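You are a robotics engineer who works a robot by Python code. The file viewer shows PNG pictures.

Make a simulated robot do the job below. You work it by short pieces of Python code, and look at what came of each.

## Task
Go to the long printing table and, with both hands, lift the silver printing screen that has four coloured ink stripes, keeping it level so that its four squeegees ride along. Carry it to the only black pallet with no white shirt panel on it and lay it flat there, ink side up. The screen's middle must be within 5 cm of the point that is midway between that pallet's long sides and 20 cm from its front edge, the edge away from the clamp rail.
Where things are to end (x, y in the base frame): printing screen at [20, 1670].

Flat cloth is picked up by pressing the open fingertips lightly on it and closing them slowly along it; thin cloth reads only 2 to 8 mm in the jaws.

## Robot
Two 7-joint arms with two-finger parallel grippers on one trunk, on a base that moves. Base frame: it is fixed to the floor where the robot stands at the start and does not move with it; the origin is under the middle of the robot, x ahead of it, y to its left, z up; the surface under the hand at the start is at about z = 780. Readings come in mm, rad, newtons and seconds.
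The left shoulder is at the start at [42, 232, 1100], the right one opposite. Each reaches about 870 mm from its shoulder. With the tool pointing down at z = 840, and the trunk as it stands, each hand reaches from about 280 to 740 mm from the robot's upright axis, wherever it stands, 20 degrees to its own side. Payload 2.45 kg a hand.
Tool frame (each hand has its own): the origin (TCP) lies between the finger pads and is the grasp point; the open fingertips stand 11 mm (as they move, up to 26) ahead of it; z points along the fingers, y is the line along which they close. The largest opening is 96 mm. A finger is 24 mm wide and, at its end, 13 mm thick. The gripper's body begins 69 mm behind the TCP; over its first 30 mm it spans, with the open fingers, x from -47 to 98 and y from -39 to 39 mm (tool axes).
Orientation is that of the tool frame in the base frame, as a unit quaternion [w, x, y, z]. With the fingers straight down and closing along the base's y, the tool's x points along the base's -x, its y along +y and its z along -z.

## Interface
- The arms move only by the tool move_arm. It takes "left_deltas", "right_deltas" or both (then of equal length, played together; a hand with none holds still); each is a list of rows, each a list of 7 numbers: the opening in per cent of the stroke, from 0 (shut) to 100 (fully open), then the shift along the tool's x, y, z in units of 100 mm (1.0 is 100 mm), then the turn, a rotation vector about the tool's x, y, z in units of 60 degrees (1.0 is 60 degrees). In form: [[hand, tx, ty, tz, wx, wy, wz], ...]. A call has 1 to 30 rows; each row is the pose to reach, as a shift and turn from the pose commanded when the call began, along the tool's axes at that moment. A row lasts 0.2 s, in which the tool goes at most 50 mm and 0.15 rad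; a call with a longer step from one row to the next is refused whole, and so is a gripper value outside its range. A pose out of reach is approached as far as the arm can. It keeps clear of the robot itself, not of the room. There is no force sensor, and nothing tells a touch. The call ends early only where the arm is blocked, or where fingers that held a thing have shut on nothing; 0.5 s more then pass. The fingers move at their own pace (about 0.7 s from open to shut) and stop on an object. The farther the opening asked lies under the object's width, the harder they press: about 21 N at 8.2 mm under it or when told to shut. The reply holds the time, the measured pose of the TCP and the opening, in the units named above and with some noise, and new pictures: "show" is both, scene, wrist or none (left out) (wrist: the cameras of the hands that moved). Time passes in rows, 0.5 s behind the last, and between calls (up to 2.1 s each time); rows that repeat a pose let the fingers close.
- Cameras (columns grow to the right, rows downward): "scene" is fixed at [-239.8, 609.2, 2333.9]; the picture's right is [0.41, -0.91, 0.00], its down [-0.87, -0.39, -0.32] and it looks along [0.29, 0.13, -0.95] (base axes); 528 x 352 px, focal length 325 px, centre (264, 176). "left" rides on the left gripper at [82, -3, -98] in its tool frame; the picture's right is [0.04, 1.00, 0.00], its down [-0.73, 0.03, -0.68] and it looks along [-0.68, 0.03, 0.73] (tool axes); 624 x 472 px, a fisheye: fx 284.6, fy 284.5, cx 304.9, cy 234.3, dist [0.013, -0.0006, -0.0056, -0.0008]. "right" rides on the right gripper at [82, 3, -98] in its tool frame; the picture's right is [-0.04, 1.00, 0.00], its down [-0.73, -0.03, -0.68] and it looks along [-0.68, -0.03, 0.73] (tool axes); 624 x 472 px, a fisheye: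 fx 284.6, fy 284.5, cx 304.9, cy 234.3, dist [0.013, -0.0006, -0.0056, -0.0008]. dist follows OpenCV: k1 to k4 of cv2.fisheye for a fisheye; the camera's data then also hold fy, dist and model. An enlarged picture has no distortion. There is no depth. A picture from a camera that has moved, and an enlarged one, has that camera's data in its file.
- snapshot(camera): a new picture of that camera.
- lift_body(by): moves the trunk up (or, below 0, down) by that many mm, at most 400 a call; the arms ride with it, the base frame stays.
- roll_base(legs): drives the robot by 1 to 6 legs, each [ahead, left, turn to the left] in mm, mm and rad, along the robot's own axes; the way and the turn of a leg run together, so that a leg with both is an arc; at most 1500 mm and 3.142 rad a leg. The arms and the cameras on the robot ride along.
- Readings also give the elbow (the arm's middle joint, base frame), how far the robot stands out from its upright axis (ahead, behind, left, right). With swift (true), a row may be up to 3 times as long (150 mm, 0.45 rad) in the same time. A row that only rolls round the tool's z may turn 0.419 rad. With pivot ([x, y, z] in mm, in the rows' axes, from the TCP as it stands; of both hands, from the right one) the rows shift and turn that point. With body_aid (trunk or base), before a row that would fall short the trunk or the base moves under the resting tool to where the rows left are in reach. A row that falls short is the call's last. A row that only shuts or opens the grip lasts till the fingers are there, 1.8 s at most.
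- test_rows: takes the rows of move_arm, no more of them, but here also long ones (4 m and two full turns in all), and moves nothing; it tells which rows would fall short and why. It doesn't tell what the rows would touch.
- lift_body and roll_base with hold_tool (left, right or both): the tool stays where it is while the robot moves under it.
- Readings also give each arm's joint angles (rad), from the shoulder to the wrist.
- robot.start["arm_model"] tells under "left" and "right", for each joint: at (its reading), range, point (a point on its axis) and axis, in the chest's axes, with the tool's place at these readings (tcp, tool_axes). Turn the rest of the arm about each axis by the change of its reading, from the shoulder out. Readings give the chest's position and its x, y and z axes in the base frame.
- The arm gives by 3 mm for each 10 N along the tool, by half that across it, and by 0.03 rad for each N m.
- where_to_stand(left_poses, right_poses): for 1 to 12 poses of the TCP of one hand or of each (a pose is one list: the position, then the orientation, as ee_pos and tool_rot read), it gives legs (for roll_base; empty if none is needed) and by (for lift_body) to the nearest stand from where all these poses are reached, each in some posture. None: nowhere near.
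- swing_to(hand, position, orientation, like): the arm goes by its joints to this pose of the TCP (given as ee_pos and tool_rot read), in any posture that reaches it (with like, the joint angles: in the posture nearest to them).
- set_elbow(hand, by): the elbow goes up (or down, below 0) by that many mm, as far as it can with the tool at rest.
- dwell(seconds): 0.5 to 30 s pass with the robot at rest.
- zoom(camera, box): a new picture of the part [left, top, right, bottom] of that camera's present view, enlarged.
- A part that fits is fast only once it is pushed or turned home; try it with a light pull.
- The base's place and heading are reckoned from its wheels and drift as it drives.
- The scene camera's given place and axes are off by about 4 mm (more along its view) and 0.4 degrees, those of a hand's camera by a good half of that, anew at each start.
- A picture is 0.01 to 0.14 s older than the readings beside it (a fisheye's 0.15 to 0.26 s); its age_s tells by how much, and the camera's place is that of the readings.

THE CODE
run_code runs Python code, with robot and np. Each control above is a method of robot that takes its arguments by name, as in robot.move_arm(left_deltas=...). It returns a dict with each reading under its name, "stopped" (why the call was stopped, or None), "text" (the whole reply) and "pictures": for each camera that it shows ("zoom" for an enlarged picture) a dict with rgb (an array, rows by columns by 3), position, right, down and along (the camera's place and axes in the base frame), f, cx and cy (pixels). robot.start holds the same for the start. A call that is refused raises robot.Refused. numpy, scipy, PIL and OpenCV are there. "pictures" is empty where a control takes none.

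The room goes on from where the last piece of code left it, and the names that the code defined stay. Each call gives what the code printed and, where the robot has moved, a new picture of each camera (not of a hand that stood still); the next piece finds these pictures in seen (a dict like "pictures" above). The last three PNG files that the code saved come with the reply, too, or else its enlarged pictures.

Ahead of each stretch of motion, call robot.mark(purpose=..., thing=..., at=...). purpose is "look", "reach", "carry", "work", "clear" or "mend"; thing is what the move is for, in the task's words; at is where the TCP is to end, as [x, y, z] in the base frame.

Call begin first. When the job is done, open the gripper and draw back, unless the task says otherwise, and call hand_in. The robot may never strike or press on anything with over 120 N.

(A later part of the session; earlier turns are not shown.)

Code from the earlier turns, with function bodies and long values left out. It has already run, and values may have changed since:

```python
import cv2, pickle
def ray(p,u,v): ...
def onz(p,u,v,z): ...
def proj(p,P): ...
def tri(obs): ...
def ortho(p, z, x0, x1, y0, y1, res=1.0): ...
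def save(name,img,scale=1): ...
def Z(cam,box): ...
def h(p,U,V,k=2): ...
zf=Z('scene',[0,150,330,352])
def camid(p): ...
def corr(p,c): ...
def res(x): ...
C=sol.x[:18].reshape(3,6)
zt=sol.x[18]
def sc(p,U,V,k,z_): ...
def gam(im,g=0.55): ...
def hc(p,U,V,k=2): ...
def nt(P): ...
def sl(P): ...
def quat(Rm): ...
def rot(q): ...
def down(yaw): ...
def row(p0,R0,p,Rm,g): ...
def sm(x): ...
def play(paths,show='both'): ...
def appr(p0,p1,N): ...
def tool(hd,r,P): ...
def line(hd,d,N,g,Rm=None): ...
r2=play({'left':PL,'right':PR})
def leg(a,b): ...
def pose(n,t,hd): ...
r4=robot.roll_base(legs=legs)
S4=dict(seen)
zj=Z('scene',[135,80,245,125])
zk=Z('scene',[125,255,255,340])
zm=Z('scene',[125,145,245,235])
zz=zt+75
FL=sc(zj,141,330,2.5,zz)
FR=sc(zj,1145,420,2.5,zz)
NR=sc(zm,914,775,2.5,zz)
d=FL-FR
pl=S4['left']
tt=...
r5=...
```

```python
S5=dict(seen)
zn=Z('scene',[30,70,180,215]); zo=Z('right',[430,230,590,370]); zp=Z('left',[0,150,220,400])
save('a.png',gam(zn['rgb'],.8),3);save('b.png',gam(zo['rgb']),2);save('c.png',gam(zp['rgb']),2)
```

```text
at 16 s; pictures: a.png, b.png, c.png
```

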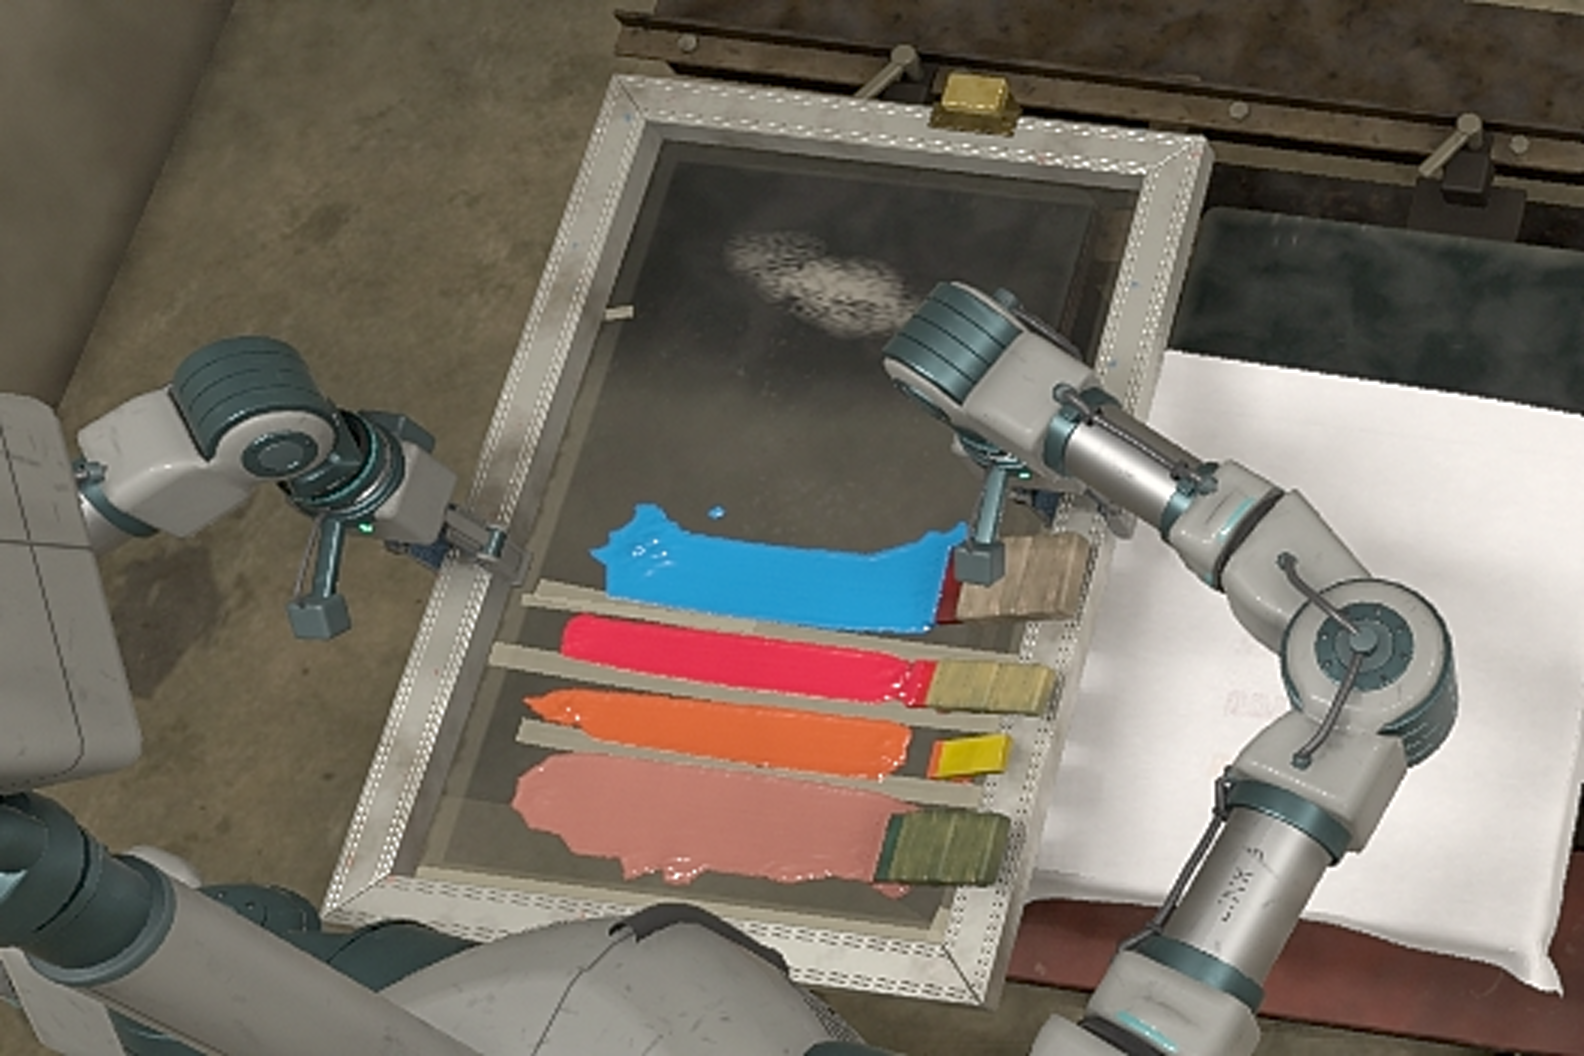

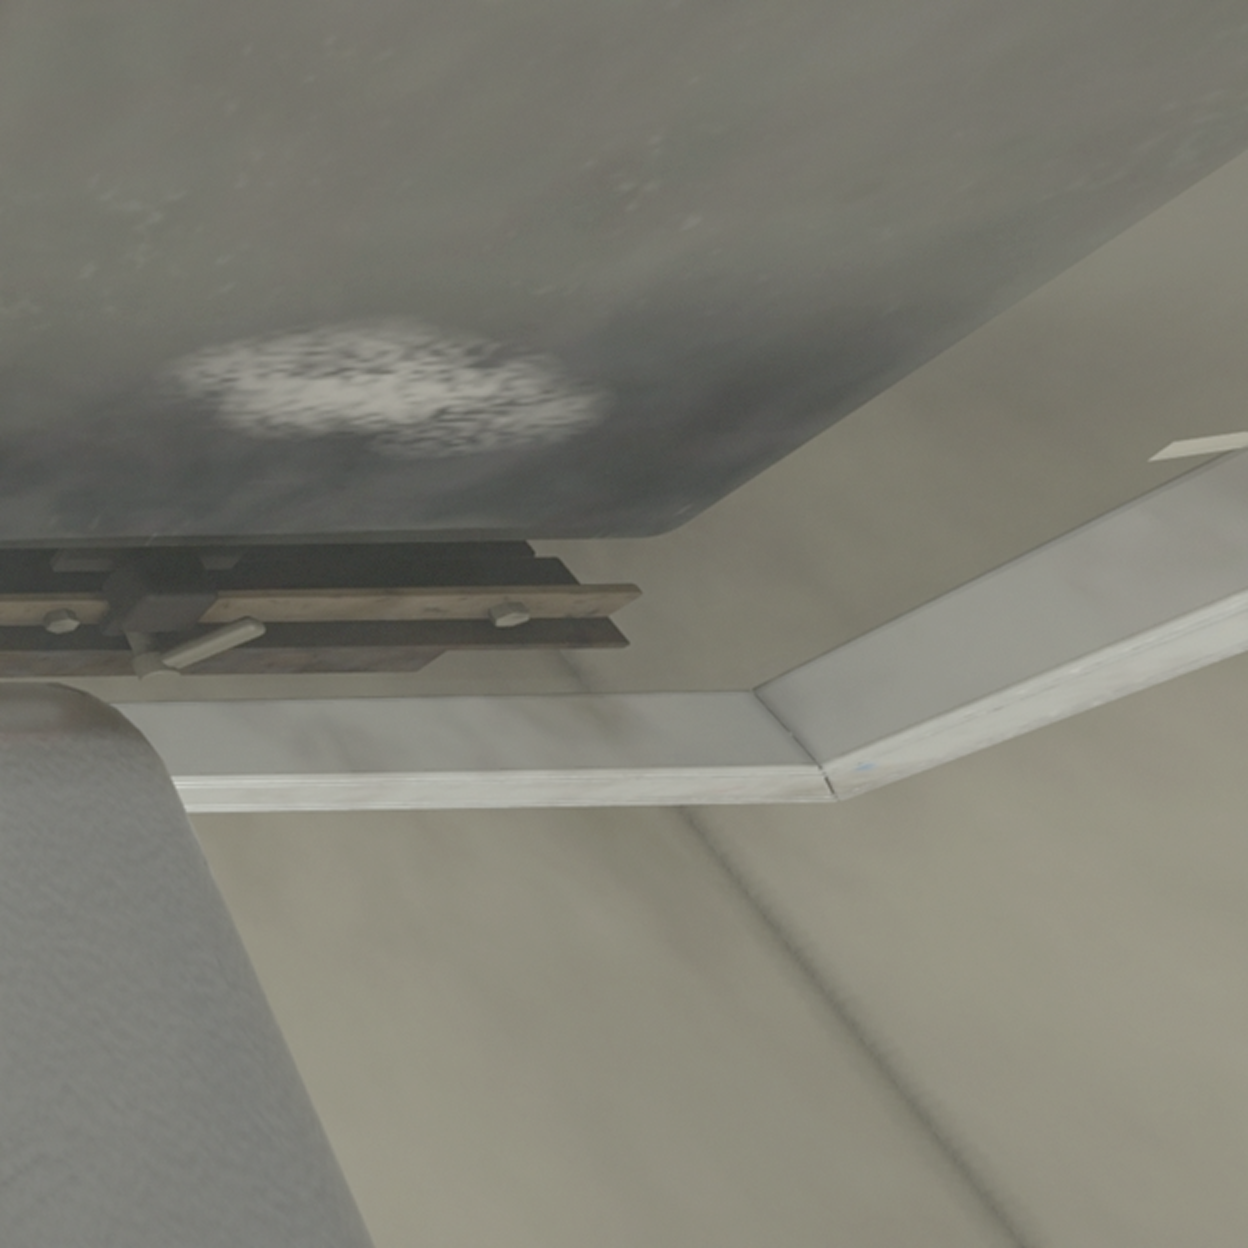

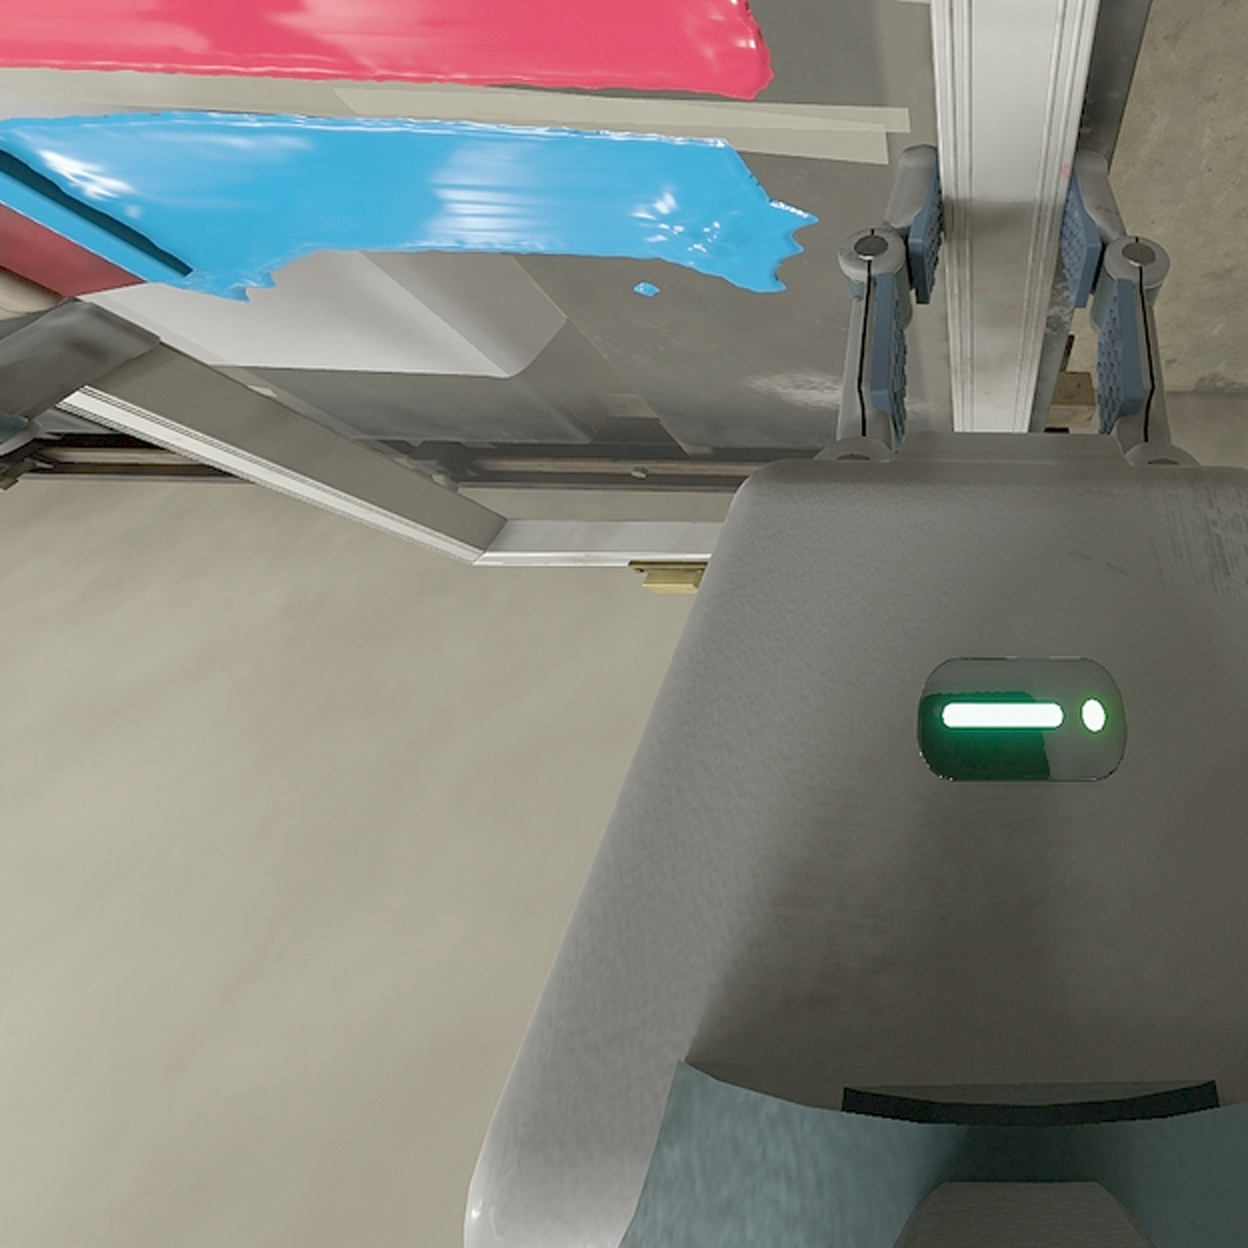

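```python
cs=[sc(zn,*uv,3,zz) for uv in[(614,73),(1205,136),(985,1006),(320,916)]]
print([nt(c) for c in cs],'centre',nt(np.mean(cs,0)))
for i in range(4):
    d=cs[(i+1)%4]-cs[i];print(round(np.linalg.norm(d),1),round(np.degrees(np.arctan2(d[1],d[0])),2))
# hand-camera check in screen axes (odometry frame)
pL5,pR5=np.array(r5['left_ee_pos']),np.array(r5['right_ee_pos'])
R5=rot(r5['right_tool_rot']);e1=-R5[:,0];e2=R5[:,1]
off=(sl(np.array(r2['left_ee_pos']))+sl(np.array(r2['right_ee_pos'])))/2
c5=(pL5+pR5)/2-off[0]*e1-off[1]*e2
def s5(P): return np.array([(P-c5)@e1,(P-c5)@e2,P[2]])
for z_ in(770,779,788):
    print(z_,'R cam: left edge',[s5(onz(*h(zo,*uv),z_))[:2] for uv in[(1245,152),(700,513)]],'back edge',[s5(onz(*h(zo,*uv),z_))[:2] for uv in[(600,539)]],
      'L cam: left edge',[s5(onz(*h(zp,*uv),z_))[:2] for uv in[(1149,3),(1115,195)]],'right edge',[s5(onz(*h(zp,*uv),z_))[:2] for uv in[(515,260),(640,400)]])
print('screen FL',s5(onz(*h(zo,837,799),zz)))
```

```text
[array([ 825.7, 1738.3,  878.5]), array([ 830.1, 1302.3,  878.5]), array([ 192.3, 1293.5,  878.5]), array([ 192.4, 1730.4,  878.5])] centre [ 510.1 1516.1  878.5]
436.1 -72.81
637.8 -162.61
436.9 106.59
633.3 17.32
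770 R cam: left edge [array([125.4, 270.1]), array([318.7, 267.4])] back edge [array([339.3, 240.5])] L cam: left edge [array([-89.5, 260.5]), array([  9. , 266.7])] right edge [array([  74.8, -105.5]), array([ 248.4, -109.6])]
779 R cam: left edge [array([117.6, 250.1]), array([302.7, 247.5])] back edge [array([322.5, 221.8])] L cam: left edge [array([-91.8, 257.8]), array([  2.6, 263.7])] right edge [array([ 65.6, -92.8]), array([231.9, -96.7])]
788 R cam: left edge [array([109.8, 230.1]), array([286.8, 227.6])] back edge [array([305.6, 203. ])] L cam: left edge [array([-94.1, 255.1]), array([ -3.8, 260.7])] right edge [array([ 56.4, -80.1]), array([215.3, -83.8])]
screen FL [315.8 216.6 878.5]
at 16 s; pictures: none, as the robot has not moved
```

```python
robot.mark(purpose='carry',thing='printing screen',at=[float(v) for v in pR5-4*e1+79*e2+[0,0,-78]])
N=11
rows=[[0,0.04*sm(i/7),0.79*sm(i/7),0.78*sm((i-1)/(N-1)),0,0,0] for i in range(1,N+1)]
rows=[[float(v) for v in r] for r in rows]
r6=robot.move_arm(left_deltas=rows,right_deltas=rows,show='both');print(r6['stopped']);print(r6['text'])
zq=Z('scene',[20,70,170,215]);save('a.png',gam(zq['rgb'],.8),3)
```

```text
None
t: 18.8
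left_ee_pos: [-74.5, 1845.7, 810.7]
left_tool_rot: [-0.001, -0.137, 0.991, 0.0]
left_finger_gap: 36.1
left_joint angles: [0.888, 1.592, -1.031, 2.046, 1.463, -1.342, 0.599]
left_elbow: [-381.1, 1910.3, 1098.0]
right_ee_pos: [118.5, 1483.6, 808.2]
right_tool_rot: [-0.001, -0.137, 0.991, 0.001]
right_finger_gap: 35.9
right_joint angles: [1.466, 0.056, -1.524, 1.36, 1.356, -1.555, 1.173]
right_elbow: [46.2, 1166.2, 1030.2]
left joints allow a turn about the tool's z of: [3.491, -2.269]
right joints allow a turn about the tool's z of: [1.92, -4.189]
trunk travel left (down, up): [-268.0, 299.0]
robot x, y, heading: [-361.0, 1327.9, 0.148]
stands out: [546.0, 295.0, 646.0, 292.0]
chest position: [-334.8, 1337.3, 1099.1]
chest axes: [[0.9829, 0.1473, -0.1108], [-0.1487, 0.9889, -0.004], [0.109, 0.0204, 0.9938]]
at 19 s; pictures: scene, right, left, a.png
```

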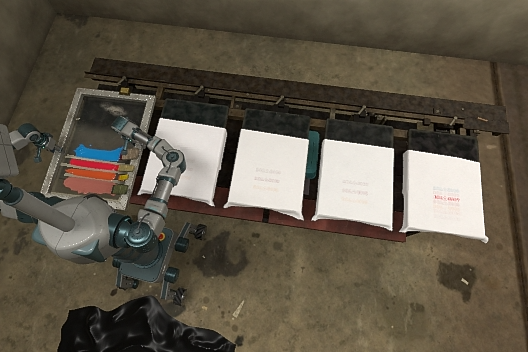

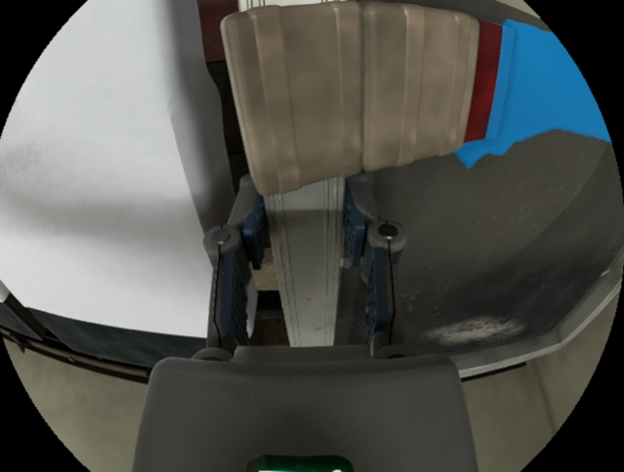

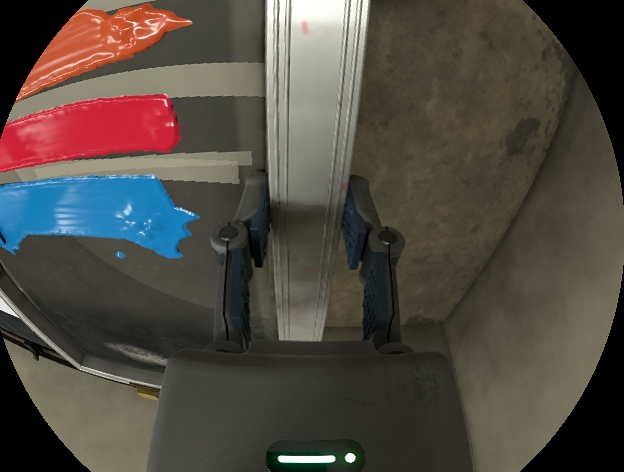

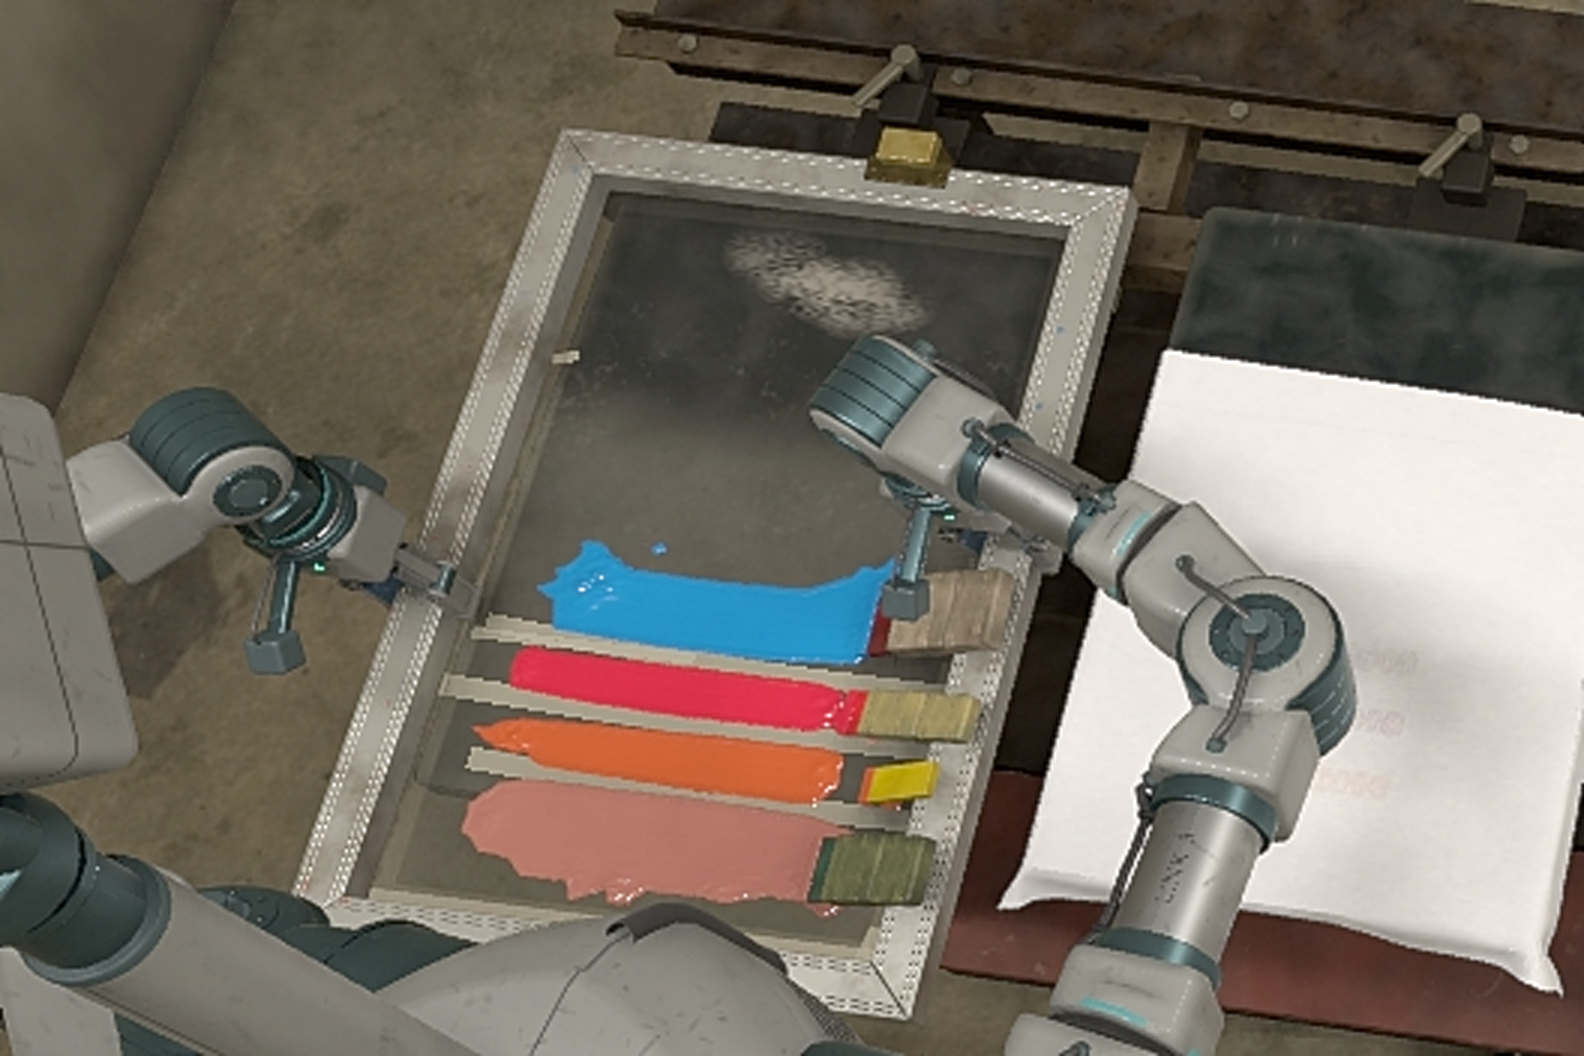

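```python
S6=dict(seen)
FL=sc(zq,562,128,3,zt);FR=sc(zq,1130,187,3,zt);NR=sc(zq,909,1018,3,zt)
print(nt(FL),nt(FR),nt(NR),'centre',nt((FL+NR)/2),(FL+NR)/2)
# height of the pallet: match the worn patch between the right camera's two views
def patch(p,z_):
    c=c5+200*e1+95*e2
    return cv2.GaussianBlur(cv2.cvtColor(ortho(p,z_,c[0]-70,c[0]+60,c[1]-100,c[1]+100,1),cv2.COLOR_RGB2GRAY).astype(np.float32),(0,0),2)
for z_ in range(770,790,2):
    a,b=patch(S5['right'],z_),patch(S6['right'],z_);print(z_,round(float(np.corrcoef(a.ravel(),b.ravel())[0,1]),3))
q=robot.snapshot(camera='right');print(q['text'][:300])
```

```text
[ 819.1 1818.2  803.5] [ 825.4 1381.   803.5] [ 190.5 1374.3  803.5] centre [ 504.8 1596.2  803.5] [  27.7 1673.9  803.5]
770 0.561
772 0.603
774 0.651
776 0.702
778 0.749
780 0.787
782 0.807
784 0.806
786 0.785
788 0.744
taken
at 19 s; pictures: none, as the robot has not moved
```

```python
robot.mark(purpose='clear',thing='printing screen',at=[float(v) for v in np.array(r6['right_ee_pos'])+[0,0,150]])
rows=[[65,0,0,0,0,0,0]]+[[65 if i<3 else 100,0,0,float(-1.5*sm(i/6)),0,0,0] for i in range(1,7)]
print(robot.test_rows(left_deltas=rows,right_deltas=rows)['text'])
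r7=robot.move_arm(left_deltas=rows,right_deltas=rows,show='both');print(r7['stopped']);print(r7['text'])
zu=Z('scene',[20,70,170,215]);save('a.png',gam(zu['rgb'],.8),3)
```

```text
every row is in reach
None
t: 21.5
left_ee_pos: [-75.9, 1845.1, 956.6]
left_tool_rot: [-0.002, -0.138, 0.99, 0.0]
left_finger_gap: 95.4
left_joint angles: [1.082, 1.606, -0.777, 2.053, 1.679, -1.738, 0.592]
left_elbow: [-386.9, 1907.2, 1112.0]
right_ee_pos: [117.8, 1481.3, 956.4]
right_tool_rot: [-0.002, -0.138, 0.99, 0.001]
right_finger_gap: 95.7
right_joint angles: [1.677, 0.045, -1.367, 1.372, 1.531, -1.77, 1.196]
right_elbow: [53.3, 1171.2, 1107.6]
left joints allow a turn about the tool's z of: [3.491, -2.269]
right joints allow a turn about the tool's z of: [1.745, -4.189]
trunk travel left (down, up): [-268.0, 299.0]
robot x, y, heading: [-361.1, 1327.9, 0.148]
stands out: [545.0, 295.0, 646.0, 291.0]
chest position: [-335.8, 1336.1, 1098.0]
chest axes: [[0.9829, 0.1474, -0.11], [-0.1486, 0.9889, -0.0034], [0.1083, 0.0197, 0.9939]]
at 22 s; pictures: scene, right, left, a.png
```

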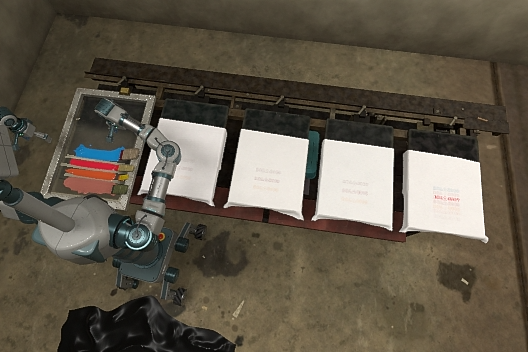

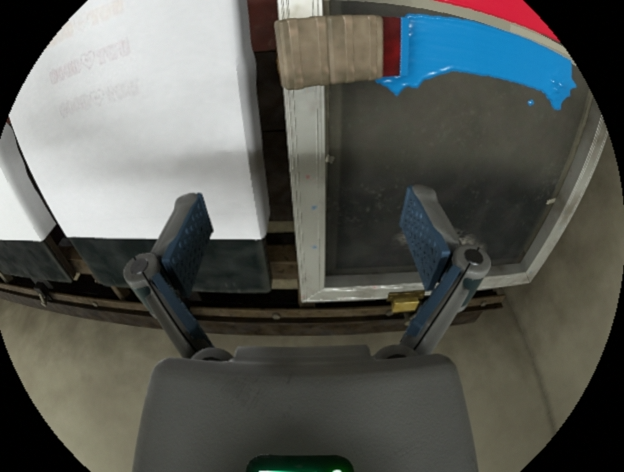

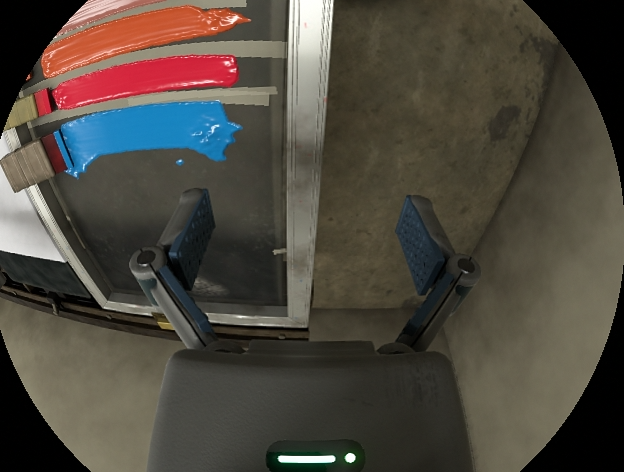

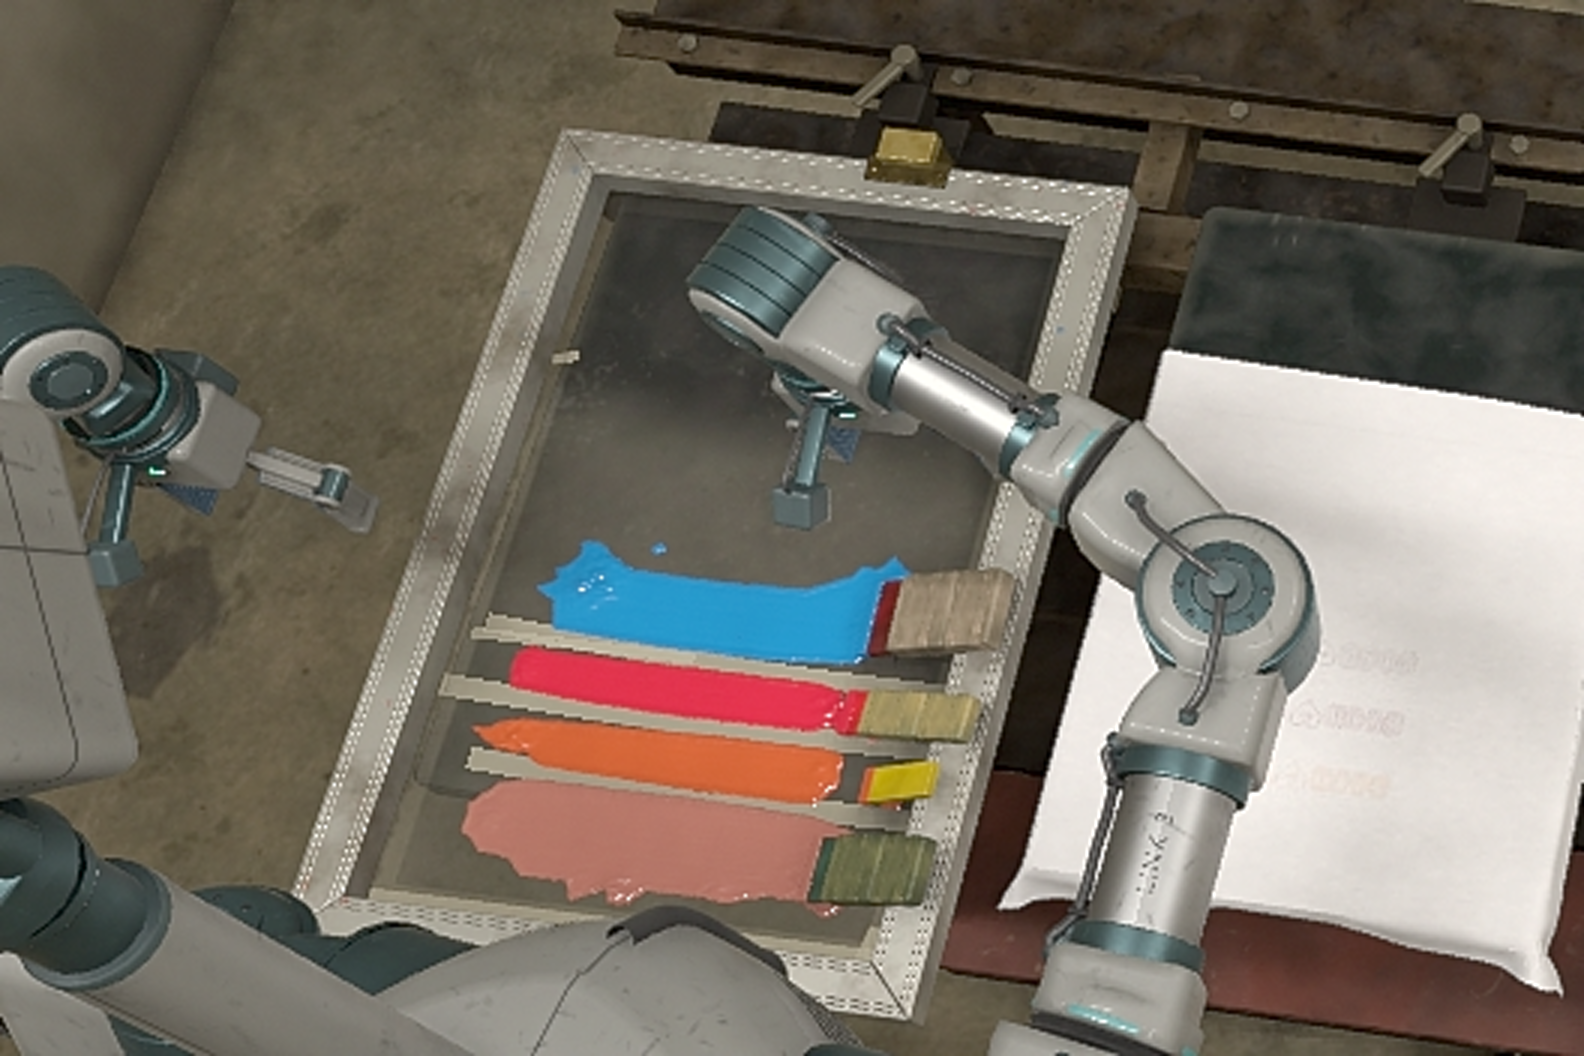

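Request:
hand_in()

```text
Handed in.
```

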